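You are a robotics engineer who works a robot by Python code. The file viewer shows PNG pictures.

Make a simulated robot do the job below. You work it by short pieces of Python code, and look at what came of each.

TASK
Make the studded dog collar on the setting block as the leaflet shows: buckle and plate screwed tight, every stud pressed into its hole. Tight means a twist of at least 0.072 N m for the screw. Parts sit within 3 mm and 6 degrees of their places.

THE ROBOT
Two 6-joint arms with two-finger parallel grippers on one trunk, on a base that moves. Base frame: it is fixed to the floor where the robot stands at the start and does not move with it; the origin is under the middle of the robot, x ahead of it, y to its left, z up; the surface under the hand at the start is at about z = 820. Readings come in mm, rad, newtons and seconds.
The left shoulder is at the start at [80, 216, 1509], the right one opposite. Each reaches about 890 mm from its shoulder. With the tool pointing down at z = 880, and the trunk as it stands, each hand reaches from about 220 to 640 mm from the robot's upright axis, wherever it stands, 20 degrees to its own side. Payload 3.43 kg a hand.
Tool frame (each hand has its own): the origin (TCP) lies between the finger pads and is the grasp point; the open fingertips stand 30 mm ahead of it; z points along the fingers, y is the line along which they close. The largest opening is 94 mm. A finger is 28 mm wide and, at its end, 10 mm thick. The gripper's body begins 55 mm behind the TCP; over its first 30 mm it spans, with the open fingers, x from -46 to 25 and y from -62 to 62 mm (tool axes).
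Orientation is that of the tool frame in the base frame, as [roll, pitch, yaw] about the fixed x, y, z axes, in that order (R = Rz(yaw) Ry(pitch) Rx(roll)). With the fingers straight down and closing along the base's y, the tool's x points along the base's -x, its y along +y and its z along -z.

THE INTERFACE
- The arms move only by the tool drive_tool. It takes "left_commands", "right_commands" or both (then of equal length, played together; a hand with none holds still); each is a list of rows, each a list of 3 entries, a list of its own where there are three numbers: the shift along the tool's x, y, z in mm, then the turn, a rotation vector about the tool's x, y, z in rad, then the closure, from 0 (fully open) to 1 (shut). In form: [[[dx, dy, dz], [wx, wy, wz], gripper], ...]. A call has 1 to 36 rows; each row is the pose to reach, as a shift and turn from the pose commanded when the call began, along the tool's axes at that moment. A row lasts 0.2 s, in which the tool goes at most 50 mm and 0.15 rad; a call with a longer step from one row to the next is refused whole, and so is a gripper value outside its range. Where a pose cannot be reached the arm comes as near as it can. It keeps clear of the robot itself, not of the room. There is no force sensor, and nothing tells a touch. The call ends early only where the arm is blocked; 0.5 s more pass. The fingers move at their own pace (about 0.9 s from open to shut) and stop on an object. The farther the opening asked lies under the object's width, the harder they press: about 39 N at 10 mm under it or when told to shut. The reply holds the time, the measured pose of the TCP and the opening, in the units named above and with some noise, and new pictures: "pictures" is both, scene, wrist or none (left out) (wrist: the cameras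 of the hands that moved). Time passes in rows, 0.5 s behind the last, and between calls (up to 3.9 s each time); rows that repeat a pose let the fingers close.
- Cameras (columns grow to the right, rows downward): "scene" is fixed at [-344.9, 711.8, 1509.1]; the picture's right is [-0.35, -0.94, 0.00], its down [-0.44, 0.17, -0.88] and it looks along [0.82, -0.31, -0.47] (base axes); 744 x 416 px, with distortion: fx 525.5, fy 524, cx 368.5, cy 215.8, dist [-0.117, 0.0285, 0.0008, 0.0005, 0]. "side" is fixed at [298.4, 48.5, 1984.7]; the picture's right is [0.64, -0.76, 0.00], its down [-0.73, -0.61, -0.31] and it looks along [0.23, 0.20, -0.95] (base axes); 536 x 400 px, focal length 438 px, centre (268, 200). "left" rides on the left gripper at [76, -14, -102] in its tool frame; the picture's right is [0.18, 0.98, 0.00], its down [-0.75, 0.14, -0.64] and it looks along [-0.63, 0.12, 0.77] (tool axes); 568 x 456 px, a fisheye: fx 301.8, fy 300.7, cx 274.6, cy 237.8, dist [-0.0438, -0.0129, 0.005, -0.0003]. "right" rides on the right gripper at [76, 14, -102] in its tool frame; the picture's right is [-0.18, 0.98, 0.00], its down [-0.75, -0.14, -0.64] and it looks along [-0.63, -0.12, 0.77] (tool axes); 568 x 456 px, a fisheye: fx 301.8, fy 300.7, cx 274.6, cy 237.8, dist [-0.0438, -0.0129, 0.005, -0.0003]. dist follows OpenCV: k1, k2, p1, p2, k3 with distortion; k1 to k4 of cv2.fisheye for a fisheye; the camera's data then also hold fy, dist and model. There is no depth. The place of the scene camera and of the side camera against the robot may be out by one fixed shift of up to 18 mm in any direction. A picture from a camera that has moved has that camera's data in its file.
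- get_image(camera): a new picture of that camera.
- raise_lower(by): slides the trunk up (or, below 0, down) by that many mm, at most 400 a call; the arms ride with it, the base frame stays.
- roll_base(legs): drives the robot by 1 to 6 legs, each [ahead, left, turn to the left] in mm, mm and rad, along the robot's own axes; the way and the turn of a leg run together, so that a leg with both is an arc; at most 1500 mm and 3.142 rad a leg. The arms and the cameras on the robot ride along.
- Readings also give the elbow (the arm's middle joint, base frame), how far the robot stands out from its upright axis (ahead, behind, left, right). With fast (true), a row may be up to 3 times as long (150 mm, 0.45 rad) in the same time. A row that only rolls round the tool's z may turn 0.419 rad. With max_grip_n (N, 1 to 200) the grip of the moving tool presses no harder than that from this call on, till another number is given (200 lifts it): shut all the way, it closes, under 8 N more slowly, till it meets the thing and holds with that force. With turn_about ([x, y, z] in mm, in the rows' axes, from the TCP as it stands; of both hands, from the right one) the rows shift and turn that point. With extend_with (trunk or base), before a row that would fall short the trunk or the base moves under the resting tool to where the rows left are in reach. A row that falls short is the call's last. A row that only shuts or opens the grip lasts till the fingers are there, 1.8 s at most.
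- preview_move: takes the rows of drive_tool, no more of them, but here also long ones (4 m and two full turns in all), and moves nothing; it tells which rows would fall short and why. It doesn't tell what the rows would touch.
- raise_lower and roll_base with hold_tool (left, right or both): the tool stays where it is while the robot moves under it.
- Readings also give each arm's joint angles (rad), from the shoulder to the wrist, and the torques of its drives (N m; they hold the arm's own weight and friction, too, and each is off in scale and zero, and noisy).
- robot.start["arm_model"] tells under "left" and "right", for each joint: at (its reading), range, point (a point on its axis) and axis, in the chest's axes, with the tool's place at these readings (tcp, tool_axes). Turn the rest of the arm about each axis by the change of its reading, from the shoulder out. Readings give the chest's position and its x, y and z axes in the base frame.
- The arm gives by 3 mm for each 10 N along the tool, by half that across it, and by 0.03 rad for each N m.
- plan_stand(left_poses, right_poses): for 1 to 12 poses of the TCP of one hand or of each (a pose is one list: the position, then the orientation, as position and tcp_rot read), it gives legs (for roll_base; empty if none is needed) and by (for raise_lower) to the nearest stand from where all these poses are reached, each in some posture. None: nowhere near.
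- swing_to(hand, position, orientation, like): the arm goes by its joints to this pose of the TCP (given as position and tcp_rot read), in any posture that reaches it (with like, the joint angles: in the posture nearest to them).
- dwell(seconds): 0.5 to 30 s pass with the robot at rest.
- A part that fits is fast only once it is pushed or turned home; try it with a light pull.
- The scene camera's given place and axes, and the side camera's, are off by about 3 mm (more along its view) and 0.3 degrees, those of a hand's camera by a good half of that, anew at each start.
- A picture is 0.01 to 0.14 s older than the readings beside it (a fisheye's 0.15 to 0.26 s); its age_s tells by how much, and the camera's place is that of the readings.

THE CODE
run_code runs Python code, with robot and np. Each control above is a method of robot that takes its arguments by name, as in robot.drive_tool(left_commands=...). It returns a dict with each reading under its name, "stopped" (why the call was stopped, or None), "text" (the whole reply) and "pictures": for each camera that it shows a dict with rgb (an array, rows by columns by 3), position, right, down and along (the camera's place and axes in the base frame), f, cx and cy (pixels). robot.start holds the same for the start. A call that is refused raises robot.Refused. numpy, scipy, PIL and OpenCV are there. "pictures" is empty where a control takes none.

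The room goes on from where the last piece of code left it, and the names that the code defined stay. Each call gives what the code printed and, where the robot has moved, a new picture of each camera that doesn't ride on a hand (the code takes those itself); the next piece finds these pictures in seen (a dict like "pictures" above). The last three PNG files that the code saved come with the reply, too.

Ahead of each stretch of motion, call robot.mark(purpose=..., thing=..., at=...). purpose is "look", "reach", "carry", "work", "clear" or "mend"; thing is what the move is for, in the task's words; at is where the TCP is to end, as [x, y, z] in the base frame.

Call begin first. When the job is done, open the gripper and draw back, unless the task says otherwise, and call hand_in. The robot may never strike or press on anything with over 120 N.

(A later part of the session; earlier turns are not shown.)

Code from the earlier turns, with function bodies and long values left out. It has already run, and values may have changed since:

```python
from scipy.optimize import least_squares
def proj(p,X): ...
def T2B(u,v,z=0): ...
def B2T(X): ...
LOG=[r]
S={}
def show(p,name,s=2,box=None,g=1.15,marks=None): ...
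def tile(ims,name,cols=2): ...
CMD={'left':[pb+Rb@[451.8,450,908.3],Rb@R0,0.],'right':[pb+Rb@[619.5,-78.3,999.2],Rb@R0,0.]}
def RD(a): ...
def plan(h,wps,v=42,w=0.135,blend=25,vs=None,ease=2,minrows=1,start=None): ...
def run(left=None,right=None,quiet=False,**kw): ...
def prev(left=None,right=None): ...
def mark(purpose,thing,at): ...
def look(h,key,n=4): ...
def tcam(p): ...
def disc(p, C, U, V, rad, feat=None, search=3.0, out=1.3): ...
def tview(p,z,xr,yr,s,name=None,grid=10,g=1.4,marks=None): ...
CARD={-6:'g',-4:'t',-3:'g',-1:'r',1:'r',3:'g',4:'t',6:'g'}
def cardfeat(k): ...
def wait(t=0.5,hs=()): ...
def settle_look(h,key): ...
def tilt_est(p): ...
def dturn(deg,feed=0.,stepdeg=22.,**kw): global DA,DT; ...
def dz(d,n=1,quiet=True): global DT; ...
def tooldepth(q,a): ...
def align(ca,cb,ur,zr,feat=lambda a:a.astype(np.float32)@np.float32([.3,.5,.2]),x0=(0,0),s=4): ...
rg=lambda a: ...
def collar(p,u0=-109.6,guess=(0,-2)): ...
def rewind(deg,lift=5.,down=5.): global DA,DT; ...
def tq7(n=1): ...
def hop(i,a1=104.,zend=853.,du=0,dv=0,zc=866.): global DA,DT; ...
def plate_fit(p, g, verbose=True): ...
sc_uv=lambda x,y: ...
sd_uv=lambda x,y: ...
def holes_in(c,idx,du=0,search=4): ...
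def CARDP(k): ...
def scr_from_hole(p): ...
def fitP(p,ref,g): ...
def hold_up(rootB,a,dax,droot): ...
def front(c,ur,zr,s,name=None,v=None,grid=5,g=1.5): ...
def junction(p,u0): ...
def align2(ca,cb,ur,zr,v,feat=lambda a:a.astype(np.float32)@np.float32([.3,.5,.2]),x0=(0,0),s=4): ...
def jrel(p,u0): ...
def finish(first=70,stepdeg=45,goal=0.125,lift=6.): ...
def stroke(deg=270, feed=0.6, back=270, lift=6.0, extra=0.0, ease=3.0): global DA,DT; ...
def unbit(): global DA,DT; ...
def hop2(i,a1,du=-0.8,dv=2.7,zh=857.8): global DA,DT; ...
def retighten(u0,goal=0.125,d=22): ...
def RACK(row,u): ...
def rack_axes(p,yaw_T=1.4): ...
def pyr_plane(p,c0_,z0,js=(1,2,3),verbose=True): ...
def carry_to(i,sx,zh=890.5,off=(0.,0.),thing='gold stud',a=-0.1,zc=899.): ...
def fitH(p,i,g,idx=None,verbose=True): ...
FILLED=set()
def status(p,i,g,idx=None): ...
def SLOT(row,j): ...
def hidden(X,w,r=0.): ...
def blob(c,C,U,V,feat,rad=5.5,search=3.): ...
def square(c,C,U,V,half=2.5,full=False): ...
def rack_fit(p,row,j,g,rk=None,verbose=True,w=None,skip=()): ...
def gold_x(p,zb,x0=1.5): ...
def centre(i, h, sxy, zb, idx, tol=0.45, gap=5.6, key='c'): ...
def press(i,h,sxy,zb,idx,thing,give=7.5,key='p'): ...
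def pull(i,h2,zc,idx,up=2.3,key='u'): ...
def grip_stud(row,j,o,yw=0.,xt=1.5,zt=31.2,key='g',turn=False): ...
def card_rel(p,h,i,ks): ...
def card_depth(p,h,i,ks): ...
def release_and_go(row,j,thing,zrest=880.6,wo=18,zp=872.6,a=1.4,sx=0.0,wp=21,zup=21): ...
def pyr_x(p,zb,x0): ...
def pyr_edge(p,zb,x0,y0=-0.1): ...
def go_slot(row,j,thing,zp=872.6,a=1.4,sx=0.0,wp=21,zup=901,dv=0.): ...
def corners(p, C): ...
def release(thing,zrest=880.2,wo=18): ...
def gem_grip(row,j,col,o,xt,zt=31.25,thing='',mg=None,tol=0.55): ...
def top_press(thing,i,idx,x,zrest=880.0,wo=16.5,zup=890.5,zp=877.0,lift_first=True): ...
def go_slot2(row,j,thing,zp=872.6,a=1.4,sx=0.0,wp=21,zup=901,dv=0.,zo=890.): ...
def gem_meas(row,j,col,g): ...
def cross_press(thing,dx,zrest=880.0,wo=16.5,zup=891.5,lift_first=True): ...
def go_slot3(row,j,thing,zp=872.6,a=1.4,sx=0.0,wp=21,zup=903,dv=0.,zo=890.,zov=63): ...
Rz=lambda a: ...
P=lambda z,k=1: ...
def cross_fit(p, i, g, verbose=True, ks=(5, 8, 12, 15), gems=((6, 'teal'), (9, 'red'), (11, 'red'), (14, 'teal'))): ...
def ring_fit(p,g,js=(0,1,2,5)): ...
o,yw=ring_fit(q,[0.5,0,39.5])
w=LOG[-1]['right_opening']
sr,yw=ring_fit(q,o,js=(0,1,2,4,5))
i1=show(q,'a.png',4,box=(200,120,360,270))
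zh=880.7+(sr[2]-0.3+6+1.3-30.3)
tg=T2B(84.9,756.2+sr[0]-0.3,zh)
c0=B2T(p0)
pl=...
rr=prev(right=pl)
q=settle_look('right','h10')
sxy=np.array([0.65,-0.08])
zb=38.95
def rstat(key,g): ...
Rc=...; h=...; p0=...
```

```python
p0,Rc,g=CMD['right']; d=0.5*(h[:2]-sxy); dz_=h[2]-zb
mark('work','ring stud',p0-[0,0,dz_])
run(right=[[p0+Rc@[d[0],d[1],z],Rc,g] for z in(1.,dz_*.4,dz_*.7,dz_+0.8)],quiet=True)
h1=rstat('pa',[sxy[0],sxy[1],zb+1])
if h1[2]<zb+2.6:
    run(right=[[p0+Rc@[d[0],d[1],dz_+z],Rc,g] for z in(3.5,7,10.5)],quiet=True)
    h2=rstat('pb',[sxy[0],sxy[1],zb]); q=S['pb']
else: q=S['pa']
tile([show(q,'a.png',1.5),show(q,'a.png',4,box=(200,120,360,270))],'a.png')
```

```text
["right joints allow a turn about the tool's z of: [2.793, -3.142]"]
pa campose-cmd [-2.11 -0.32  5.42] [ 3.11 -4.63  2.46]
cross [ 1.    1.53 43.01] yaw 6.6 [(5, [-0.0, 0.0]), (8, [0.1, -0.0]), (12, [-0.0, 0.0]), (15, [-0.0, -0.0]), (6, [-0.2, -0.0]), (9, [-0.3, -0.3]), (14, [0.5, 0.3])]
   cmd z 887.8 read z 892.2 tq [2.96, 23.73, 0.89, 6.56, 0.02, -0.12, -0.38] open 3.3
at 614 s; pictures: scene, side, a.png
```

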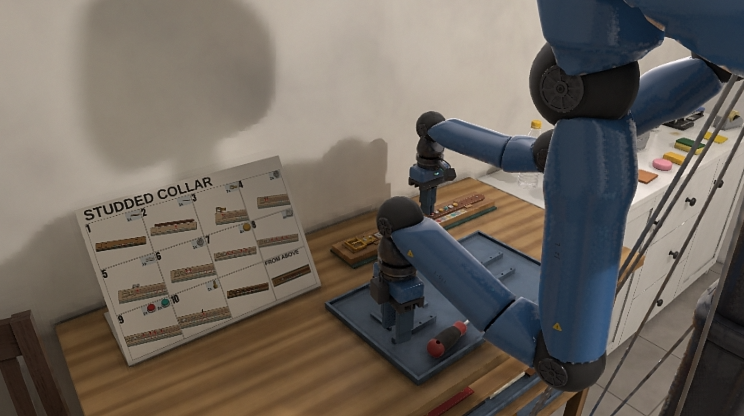

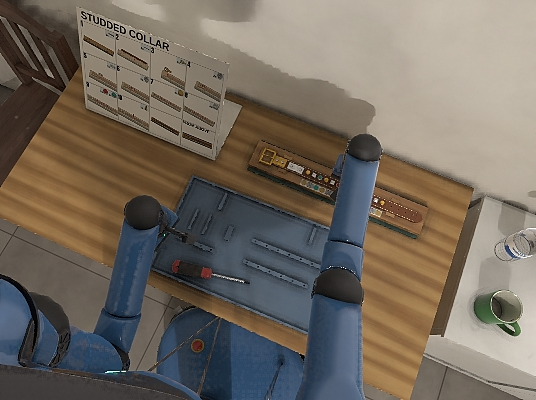

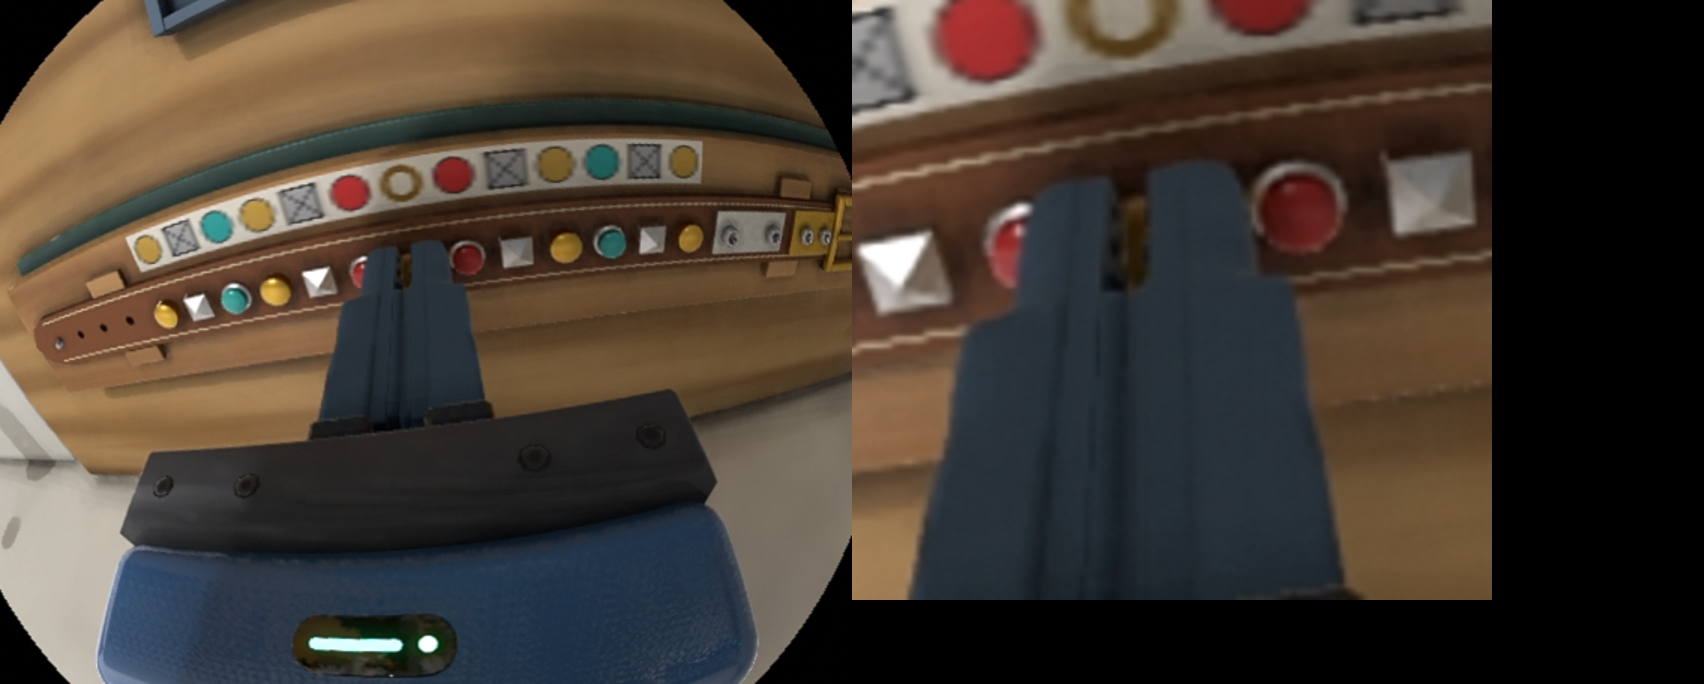

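```python
p0,Rc,g=CMD['right']; d=h1[:2]-sxy
P=lambda z,k:np.r_[(p0+k*(Rc@[d[0],d[1],0]))[:2],z]
mark('mend','ring stud',P(887,1))
run(right=[[P(891.5,0),Rc,g],[P(894.6,0.2),Rc,g],[P(894.6,1.0),Rc,g]],quiet=True)
h=rstat('c',[sxy[0],sxy[1],44.5])
show(S['c'],'a.png',4,box=(200,120,360,270))
```

```text
["right joints allow a turn about the tool's z of: [2.793, -3.142]"]
c campose-cmd [-2.08  0.11  1.84] [-3.22 -6.14  2.09]
cross [ 0.59  0.8  44.35] yaw 6.4 [(5, [-0.0, -0.0]), (8, [0.1, 0.0]), (12, [-0.1, 0.0]), (15, [0.0, -0.1]), (6, [-0.1, -0.0]), (9, [-0.6, -0.4]), (14, [0.3, 0.3])]
   cmd z 894.6 read z 894.8 tq [3.08, 28.68, 0.9, 10.24, -0.17, -0.15, -0.23] open 3.3
at 615 s; pictures: scene, side, a.png
```

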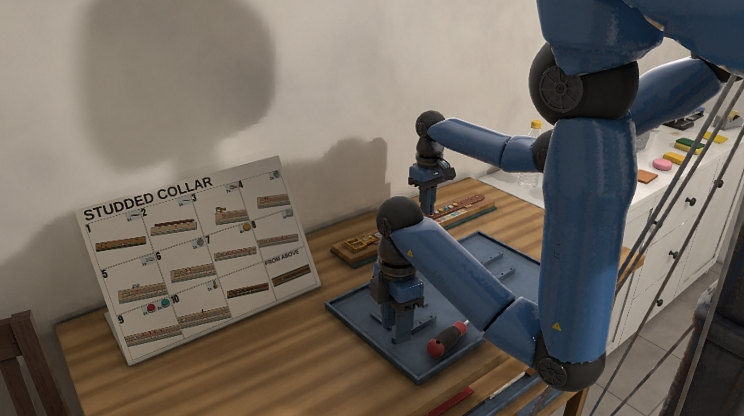

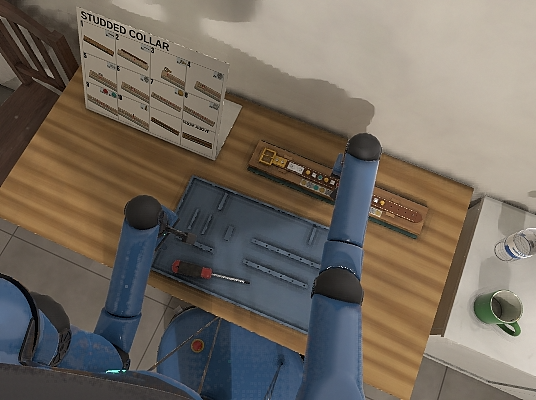

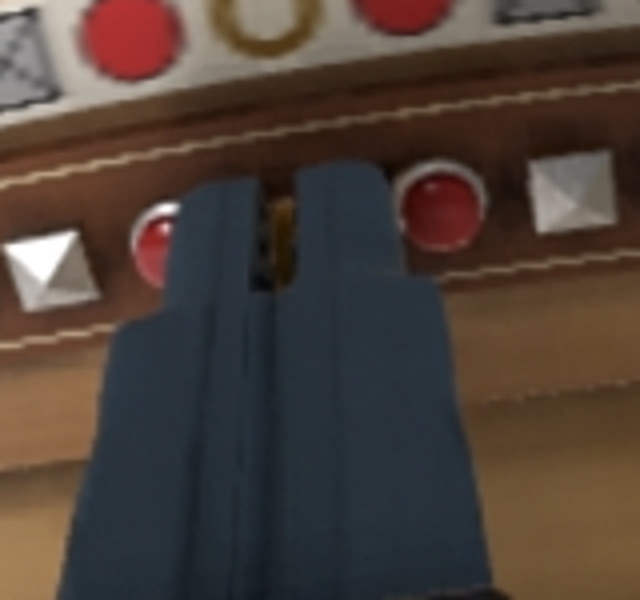

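```python
p0,Rc,g=CMD['right']
run(right=[[p0+Rc@[0,1.0,0.2],Rc,g],[p0+Rc@[0,1.0,1.2],Rc,g]],quiet=True)
h=rstat('c',[sxy[0],sxy[1],43.5])
```

```text
["right joints allow a turn about the tool's z of: [2.793, -3.142]"]
c campose-cmd [-1.44  0.32  0.54] [-3.35 -6.54  2.77]
cross [ 0.01 -1.29 44.33] yaw 6.2 [(5, [-0.0, -0.0]), (8, [0.1, 0.0]), (12, [-0.0, -0.0]), (15, [-0.0, -0.0]), (6, [-0.1, 0.0]), (14, [0.5, 0.3])]
   cmd z 893.4 read z 893.3 tq [3.25, 30.01, 0.72, 9.75, -0.01, -0.08, -0.27] open 3.3
at 615 s; pictures: scene, side
```

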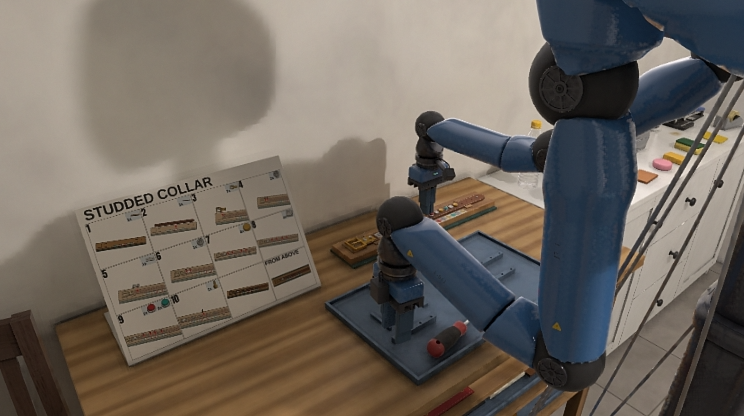

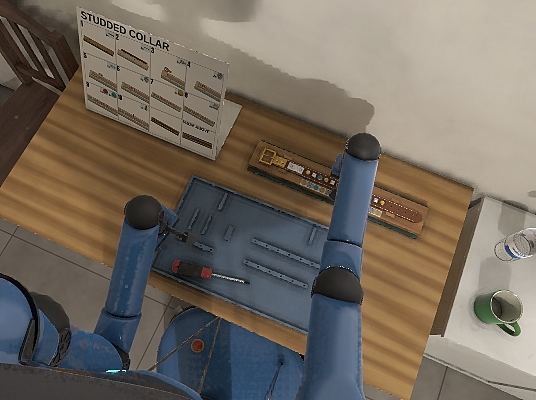

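```python
wait(0.5); h=rstat('c',[0,-1.3,44.])
```

```text
c campose-cmd [-1.32  0.38  0.54] [-3.34 -6.46  2.68]
cross [ 0.37 -1.23 43.92] yaw 6.1 [(5, [-0.0, -0.0]), (8, [0.1, 0.0]), (12, [-0.1, -0.0]), (15, [-0.0, -0.0]), (6, [-0.1, -0.1]), (14, [0.5, 0.2])]
   cmd z 893.4 read z 893.3 tq [2.94, 28.93, 0.75, 9.82, 0.0, -0.16, -0.31] open 3.3
at 616 s; pictures: scene, side
```

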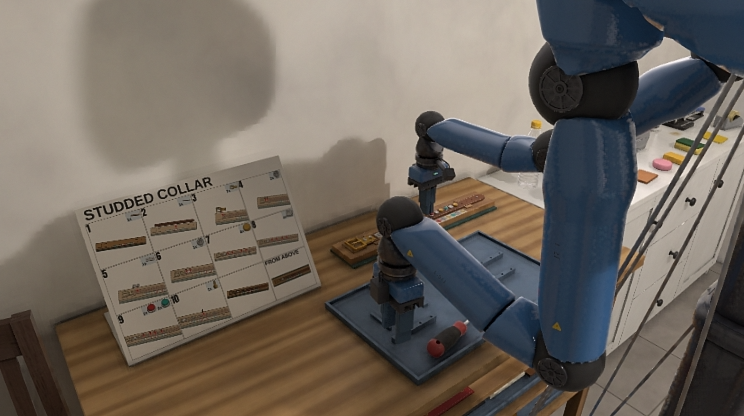

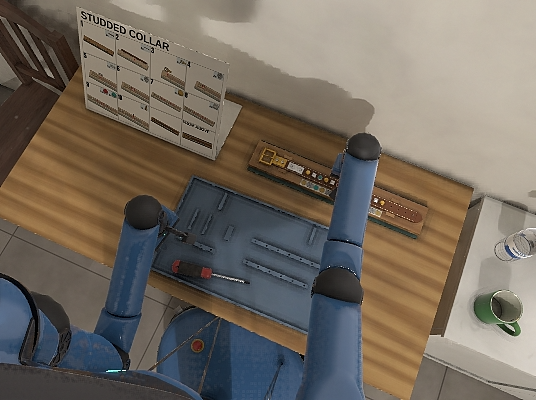

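```python
p0,Rc,g=CMD['right']
run(right=[[p0+Rc@[-0.2,-1.0,z],Rc,g] for z in(0,0.8,1.8,3.0)],quiet=True)
wait(0.5); h=rstat('c',[0.6,-0.1,41.5])
```

```text
["right joints allow a turn about the tool's z of: [2.793, -3.142]"]
c campose-cmd [-2.01 -1.15  0.64] [-1.63 -4.59  2.48]
cross [ 0.23  0.3  40.69] yaw 6.7 [(5, [-0.1, 0.0]), (8, [0.1, -0.0]), (12, [-0.0, -0.0]), (15, [-0.1, 0.0]), (6, [-0.0, -0.1]), (9, [-0.5, -0.6]), (14, [0.6, 0.3])]
   cmd z 890.4 read z 891.2 tq [3.41, 27.93, 0.93, 9.67, -0.36, -0.32, -0.29] open 3.3
at 618 s; pictures: scene, side
```

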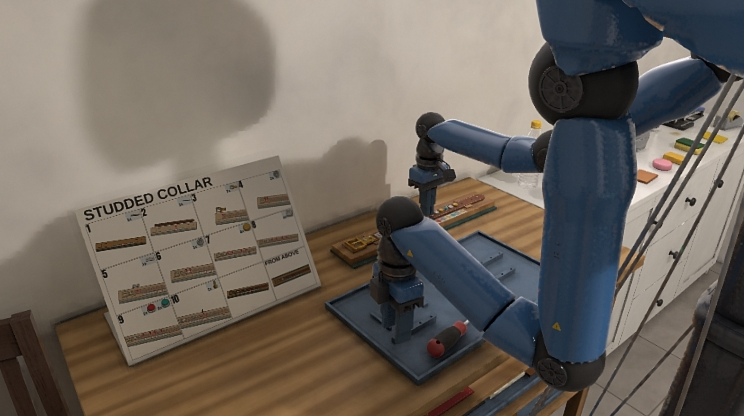

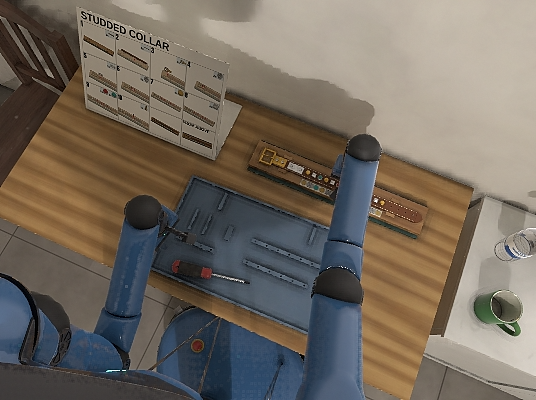

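```python
p0,Rc,g=CMD['right']
mark('work','ring stud',p0-[0,0,2])
run(right=[[p0+Rc@[-0.2,0.3,z],Rc,g] for z in(1.5,4,7.5,11.5)],quiet=True)
wait(0.5); h2=rstat('pb',[0.6,-0.1,38.8]); q=S['pb']
tile([show(q,'a.png',1.5),show(q,'a.png',4,box=(200,120,360,270))],'a.png')
```

```text
["right joints allow a turn about the tool's z of: [2.793, -3.142]"]
pb campose-cmd [-1.13 -0.31 10.26] [ 0.2  -3.39  0.82]
cross [ 0.89 -0.14 39.11] yaw 7.0 [(5, [-0.0, 0.0]), (8, [0.1, -0.0]), (12, [0.0, 0.0]), (15, [-0.1, -0.0]), (6, [-0.1, -0.1]), (9, [-0.7, -0.4]), (14, [0.4, 0.2])]
   cmd z 878.9 read z 890.5 tq [3.24, 14.81, 0.82, 3.26, -0.04, 0.51, -0.26] open 3.3
at 619 s; pictures: scene, side, a.png
```

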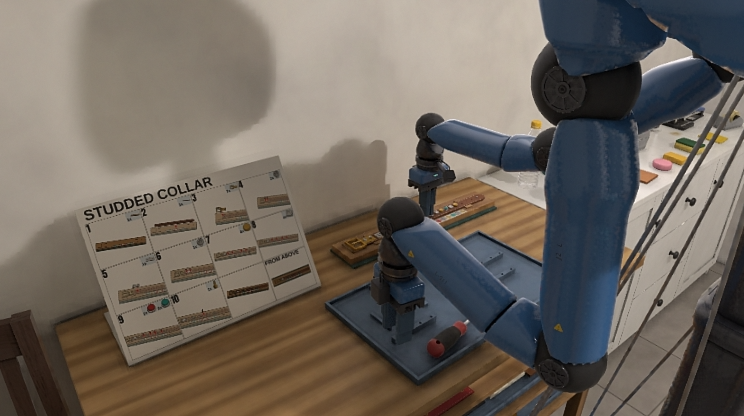

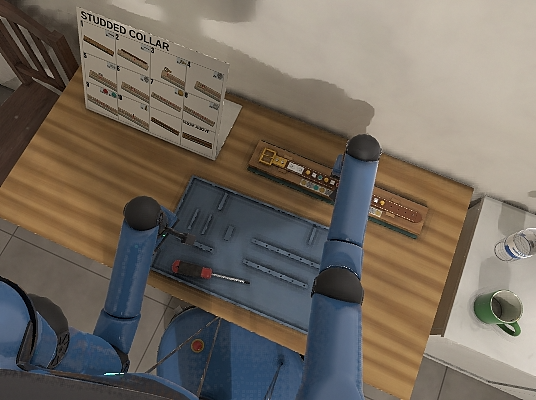

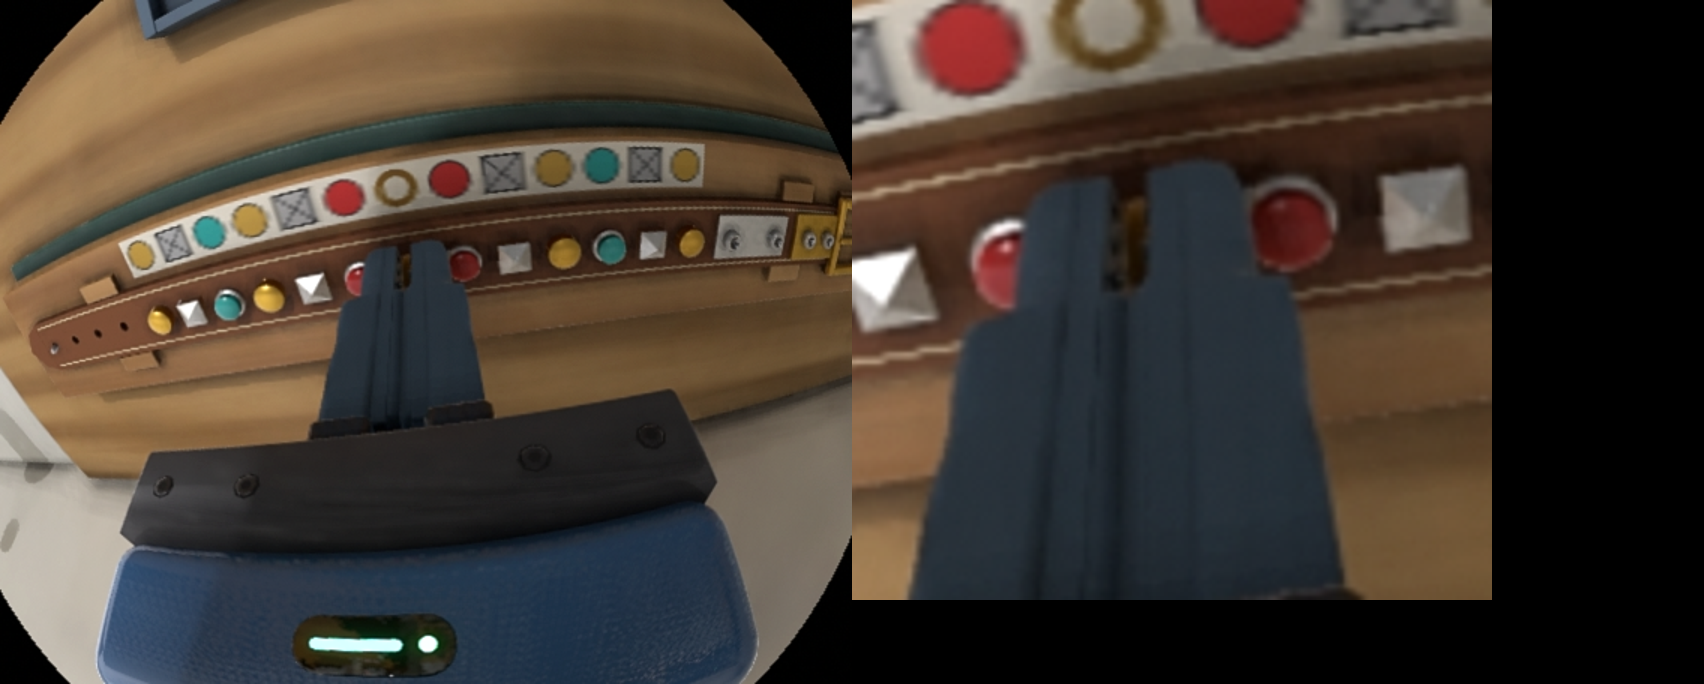

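```python
FILLED.add(10)
pa=release('ring stud',889.3,24)
h=rstat('rel2',[0.7,-0.1,39.]); q=S['rel2']
tile([show(q,'a.png',1.5),tview(q,h[2]-4,(-25,15),(-12,12),22,grid=2,g=1.8)],'a.png')
```

```text
["right joints allow a turn about the tool's z of: [2.793, -3.142]"]
rel campose-cmd [-2.5  -1.05  0.51] [-0.64 -3.88  4.31]
rel2 campose-cmd [-2.5  -1.05  0.51] [-0.64 -3.88  4.31]
cross [ 0.55 -0.37 38.49] yaw 6.3 [(5, [-0.1, -0.0]), (8, [0.1, -0.0]), (12, [-0.0, -0.0]), (15, [-0.1, 0.0]), (6, [-0.2, -0.1]), (14, [0.4, 0.4])]
   cmd z 889.3 read z 888.7 tq [3.08, 28.15, 0.46, 9.69, -0.13, -0.03, -0.26] open 24.2
at 620 s; pictures: scene, side, a.png
```

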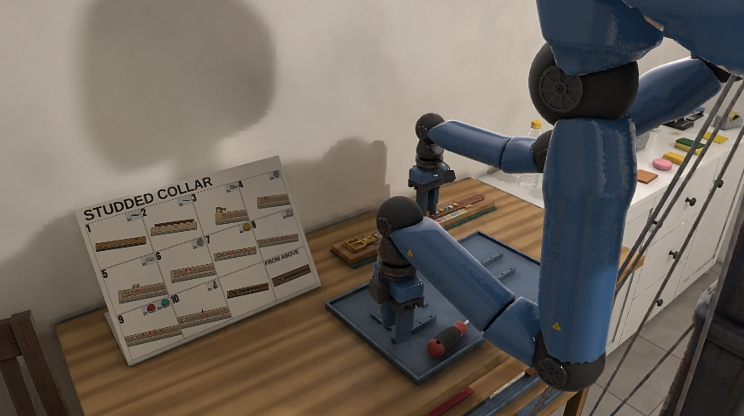

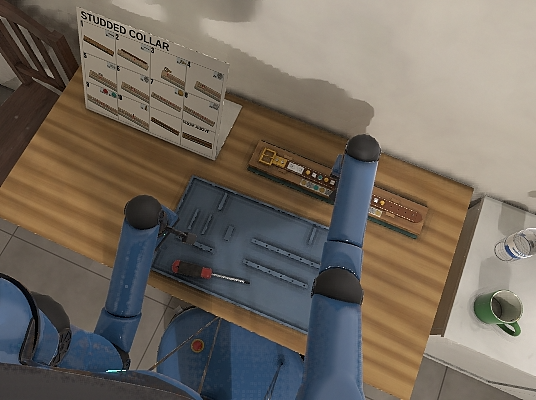

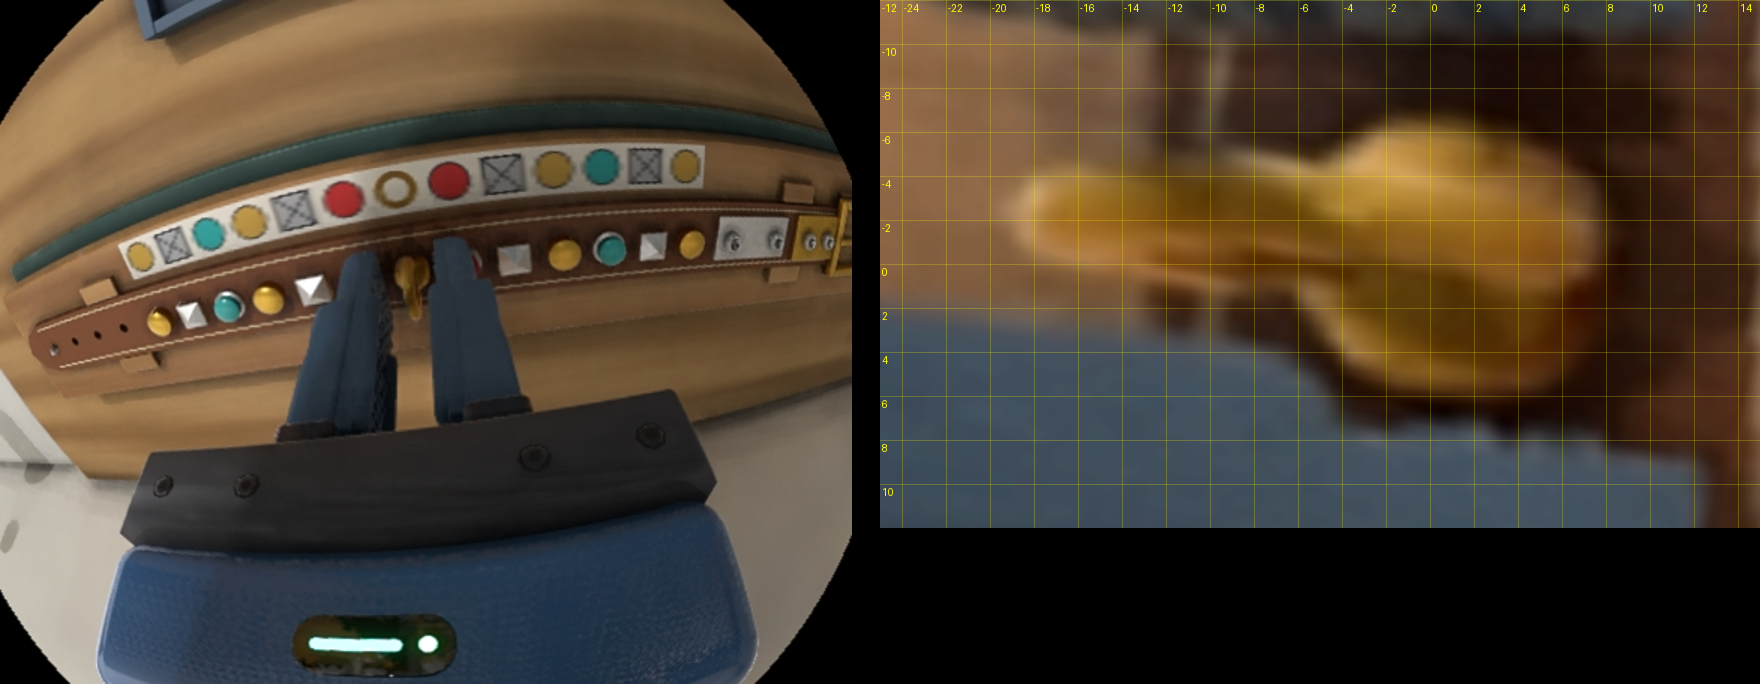

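```python
p0,Rc,g=CMD['right']; tg=T2B(92,722,975)
mark('clear','collar',tg)
pl=plan('right',[(np.r_[p0[:2],922],None,None),(tg,None,0.0)],blend=[8],vs=[13,25])
l0,Rl,gl=CMD['left']; n=len(pl); ll=[[l0,Rl,float(gl*max(0,1-(k+1)/5))] for k in range(n)]
rr=prev(right=pl); assert 'every row' in rr['text']
run(left=ll,right=pl)
q=settle_look('right','fin')
h,yw=cross_fit(q,10,[-34,7,124.5])
show(q,'a.png',2.4)
tile([tview(q,h[2]-3,(h[0]-40,h[0]+50),(-215,235),3.6,grid=0).rotate(-90,expand=True)],'b.png',1)
```

```text
preview 8 rows: every row is in reach
left t 621.9 cmd [-285.  440.  898.] err [-3.02 -1.44  0.1 ] mrad [-3.71 -0.36  1.86] open 93.6 q [0.145, -0.241, 0.0, 2.217, 0.0, -1.977, 1.253] tq [-0.85, 2.86, -0.07, 4.49, 0.28, 0.08, 0.01] chest 1373.3 
right t 621.9 cmd [ 92. 722. 975.] err [-0.47 -0.37 -0.1 ] mrad [-2.   -5.59  1.87] open 93.9 q [-0.168, 0.597, 0.0, 1.361, -0.005, -1.958, 0.164] tq [2.7, 27.11, 1.16, 9.3, -0.06, -0.16, -0.15] chest 1373.3 
["left joints allow a turn about the tool's z of: [4.189, -1.745]", "right joints allow a turn about the tool's z of: [2.793, -3.142]"]
fin campose-cmd [-0.98 -2.13  1.97] [-0.18 -5.94  3.49]
cross [-33.9    7.92 124.69] yaw 5.9 [(5, [-0.1, 0.1]), (8, [0.1, -0.1]), (12, [0.0, -0.0]), (15, [-0.1, 0.1]), (9, [-0.1, -0.3]), (11, [0.3, -0.2]), (14, [0.2, 0.3])]
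at 622 s; pictures: scene, side, a.png, b.png
```

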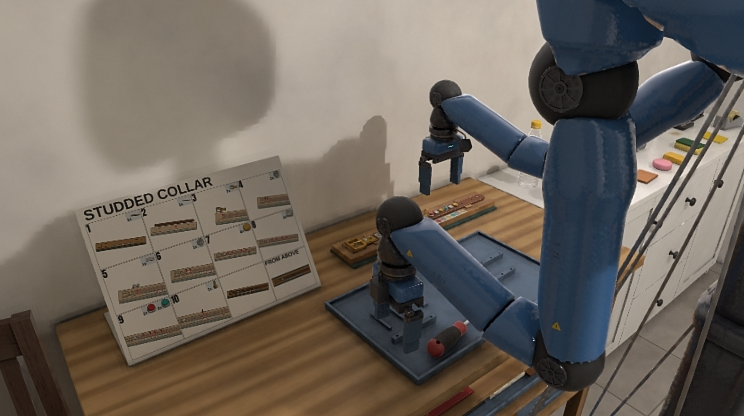

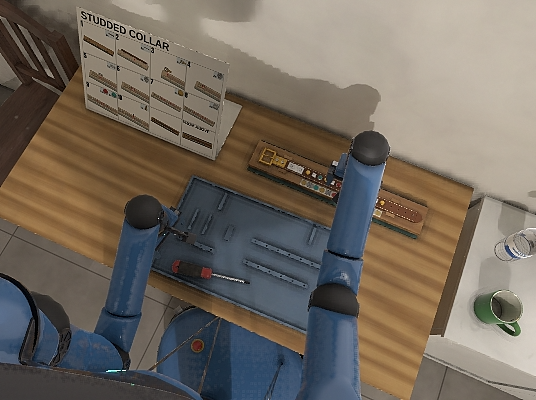

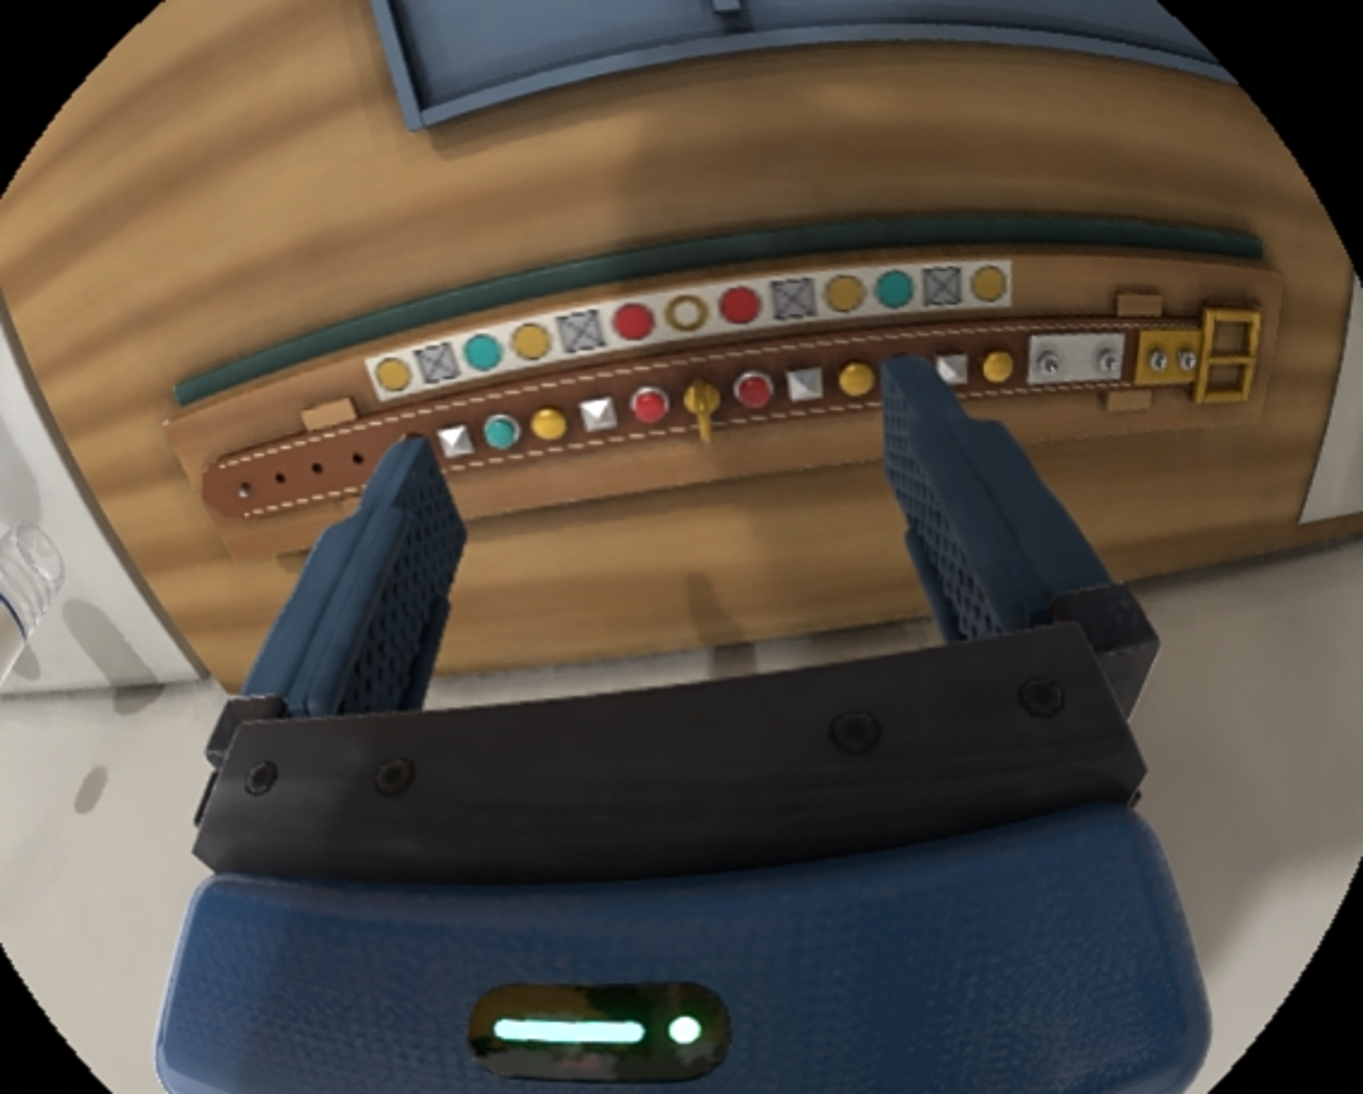

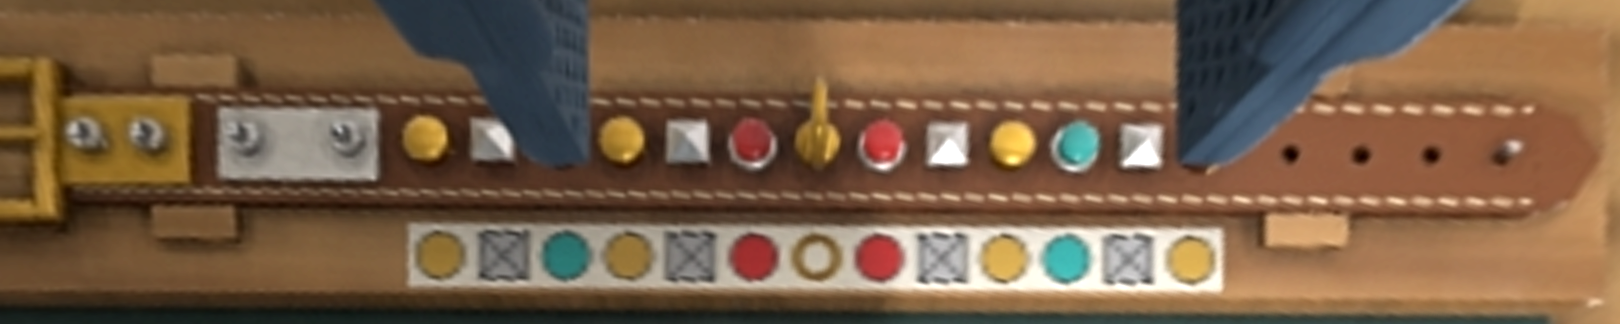

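```python
p=S['rel2']; hh,yw=cross_fit(p,10,[0.55,-0.4,38.5],verbose=False); c=tcam(p); n=tilt_est(p)
U=np.array([yw,-1,0.]); U-=n*(U@n); U/=np.linalg.norm(U); V=np.cross(n,U); ob=[]
for k in CARD:
    C=disc(c,hh+18*k*U+28.5*V+3.7*n,U,V,7,cardfeat(CARD[k]),search=3,out=1.5)
    if C is not None: ob.append((k,proj(c,C)))
s_=least_squares(lambda x:np.ravel([proj(c,x[:3]+18*k*(U+x[3]*V)+28.5*V)-uv for k,uv in ob]),np.r_[hh,0])
print('card relative to strap',(s_.x[:3]-hh).round(2),s_.x[3]*1000,np.abs(s_.fun).max(),len(ob))
now={k:robot.get_image(camera=k)['pictures'][k] for k in('side','scene','left')}
st=robot.start['pictures']
tile([show(st['side'],'a.png',1.6),show(now['side'],'a.png',1.6),show(st['scene'],'a.png',1.15),show(now['scene'],'a.png',1.15)],'a.png')
show(now['scene'],'b.png',5,box=(70,150,330,370))
show(now['left'],'c.png',1.6)
```

```text
card relative to strap [ 0.17 -0.21  4.64] -1.4277148571295957 0.28973957447885823 8
at 622 s; pictures: a.png, b.png, c.png
```

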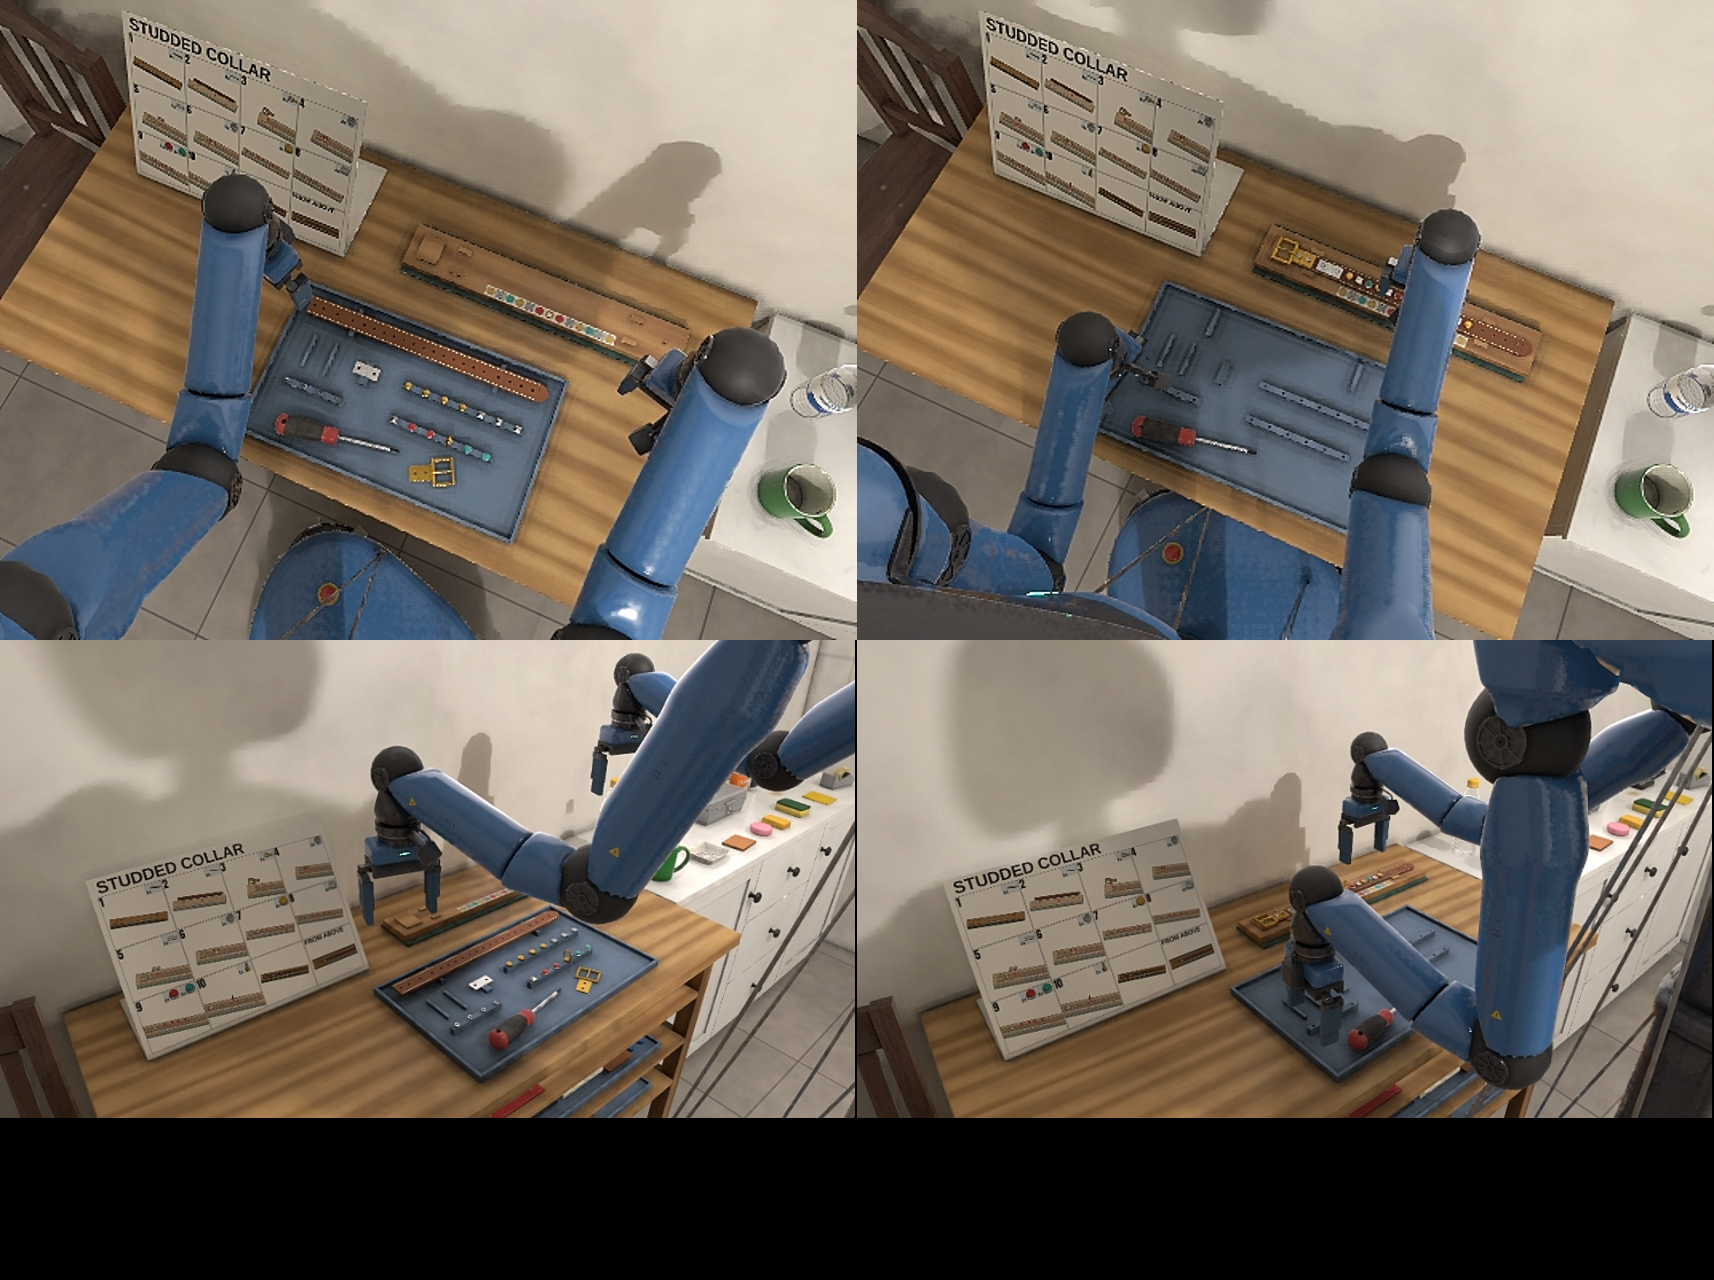

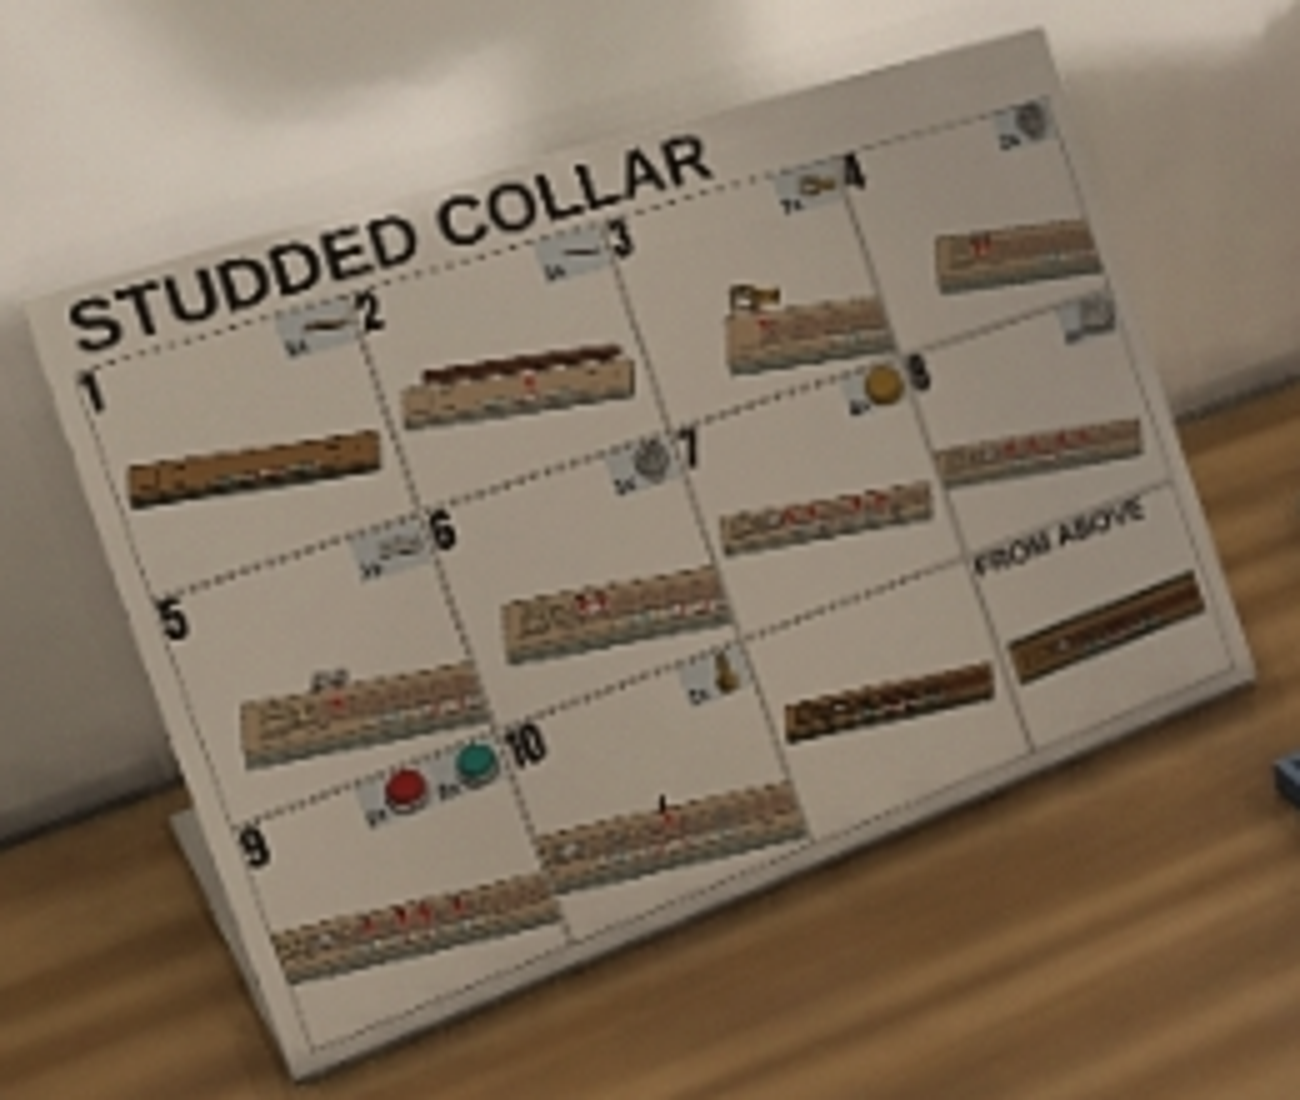

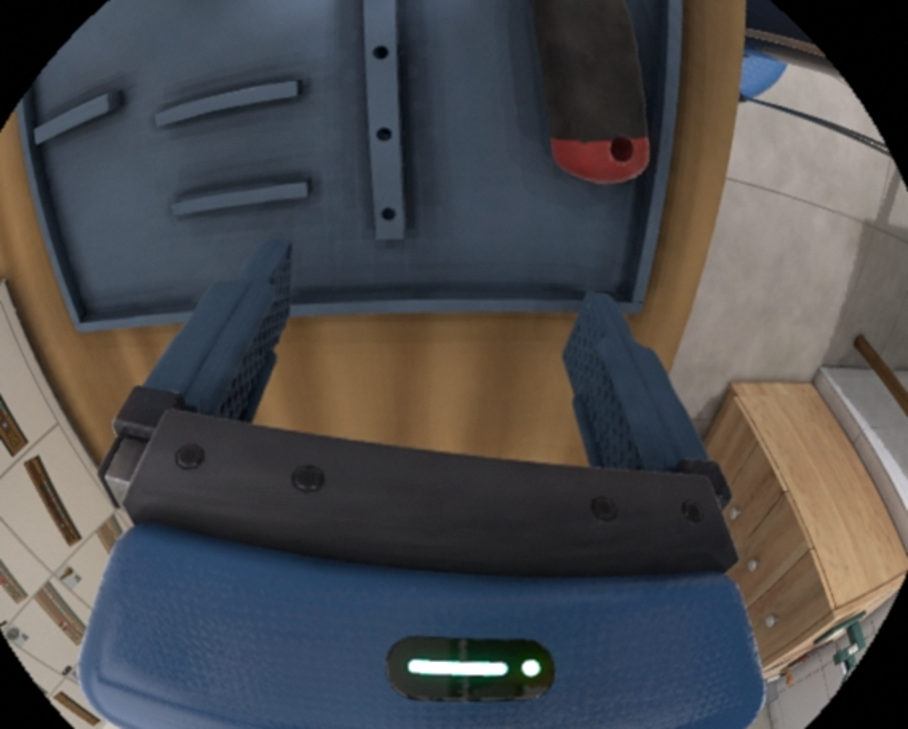

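Request:
hand_in()

```text
Handed in.
```

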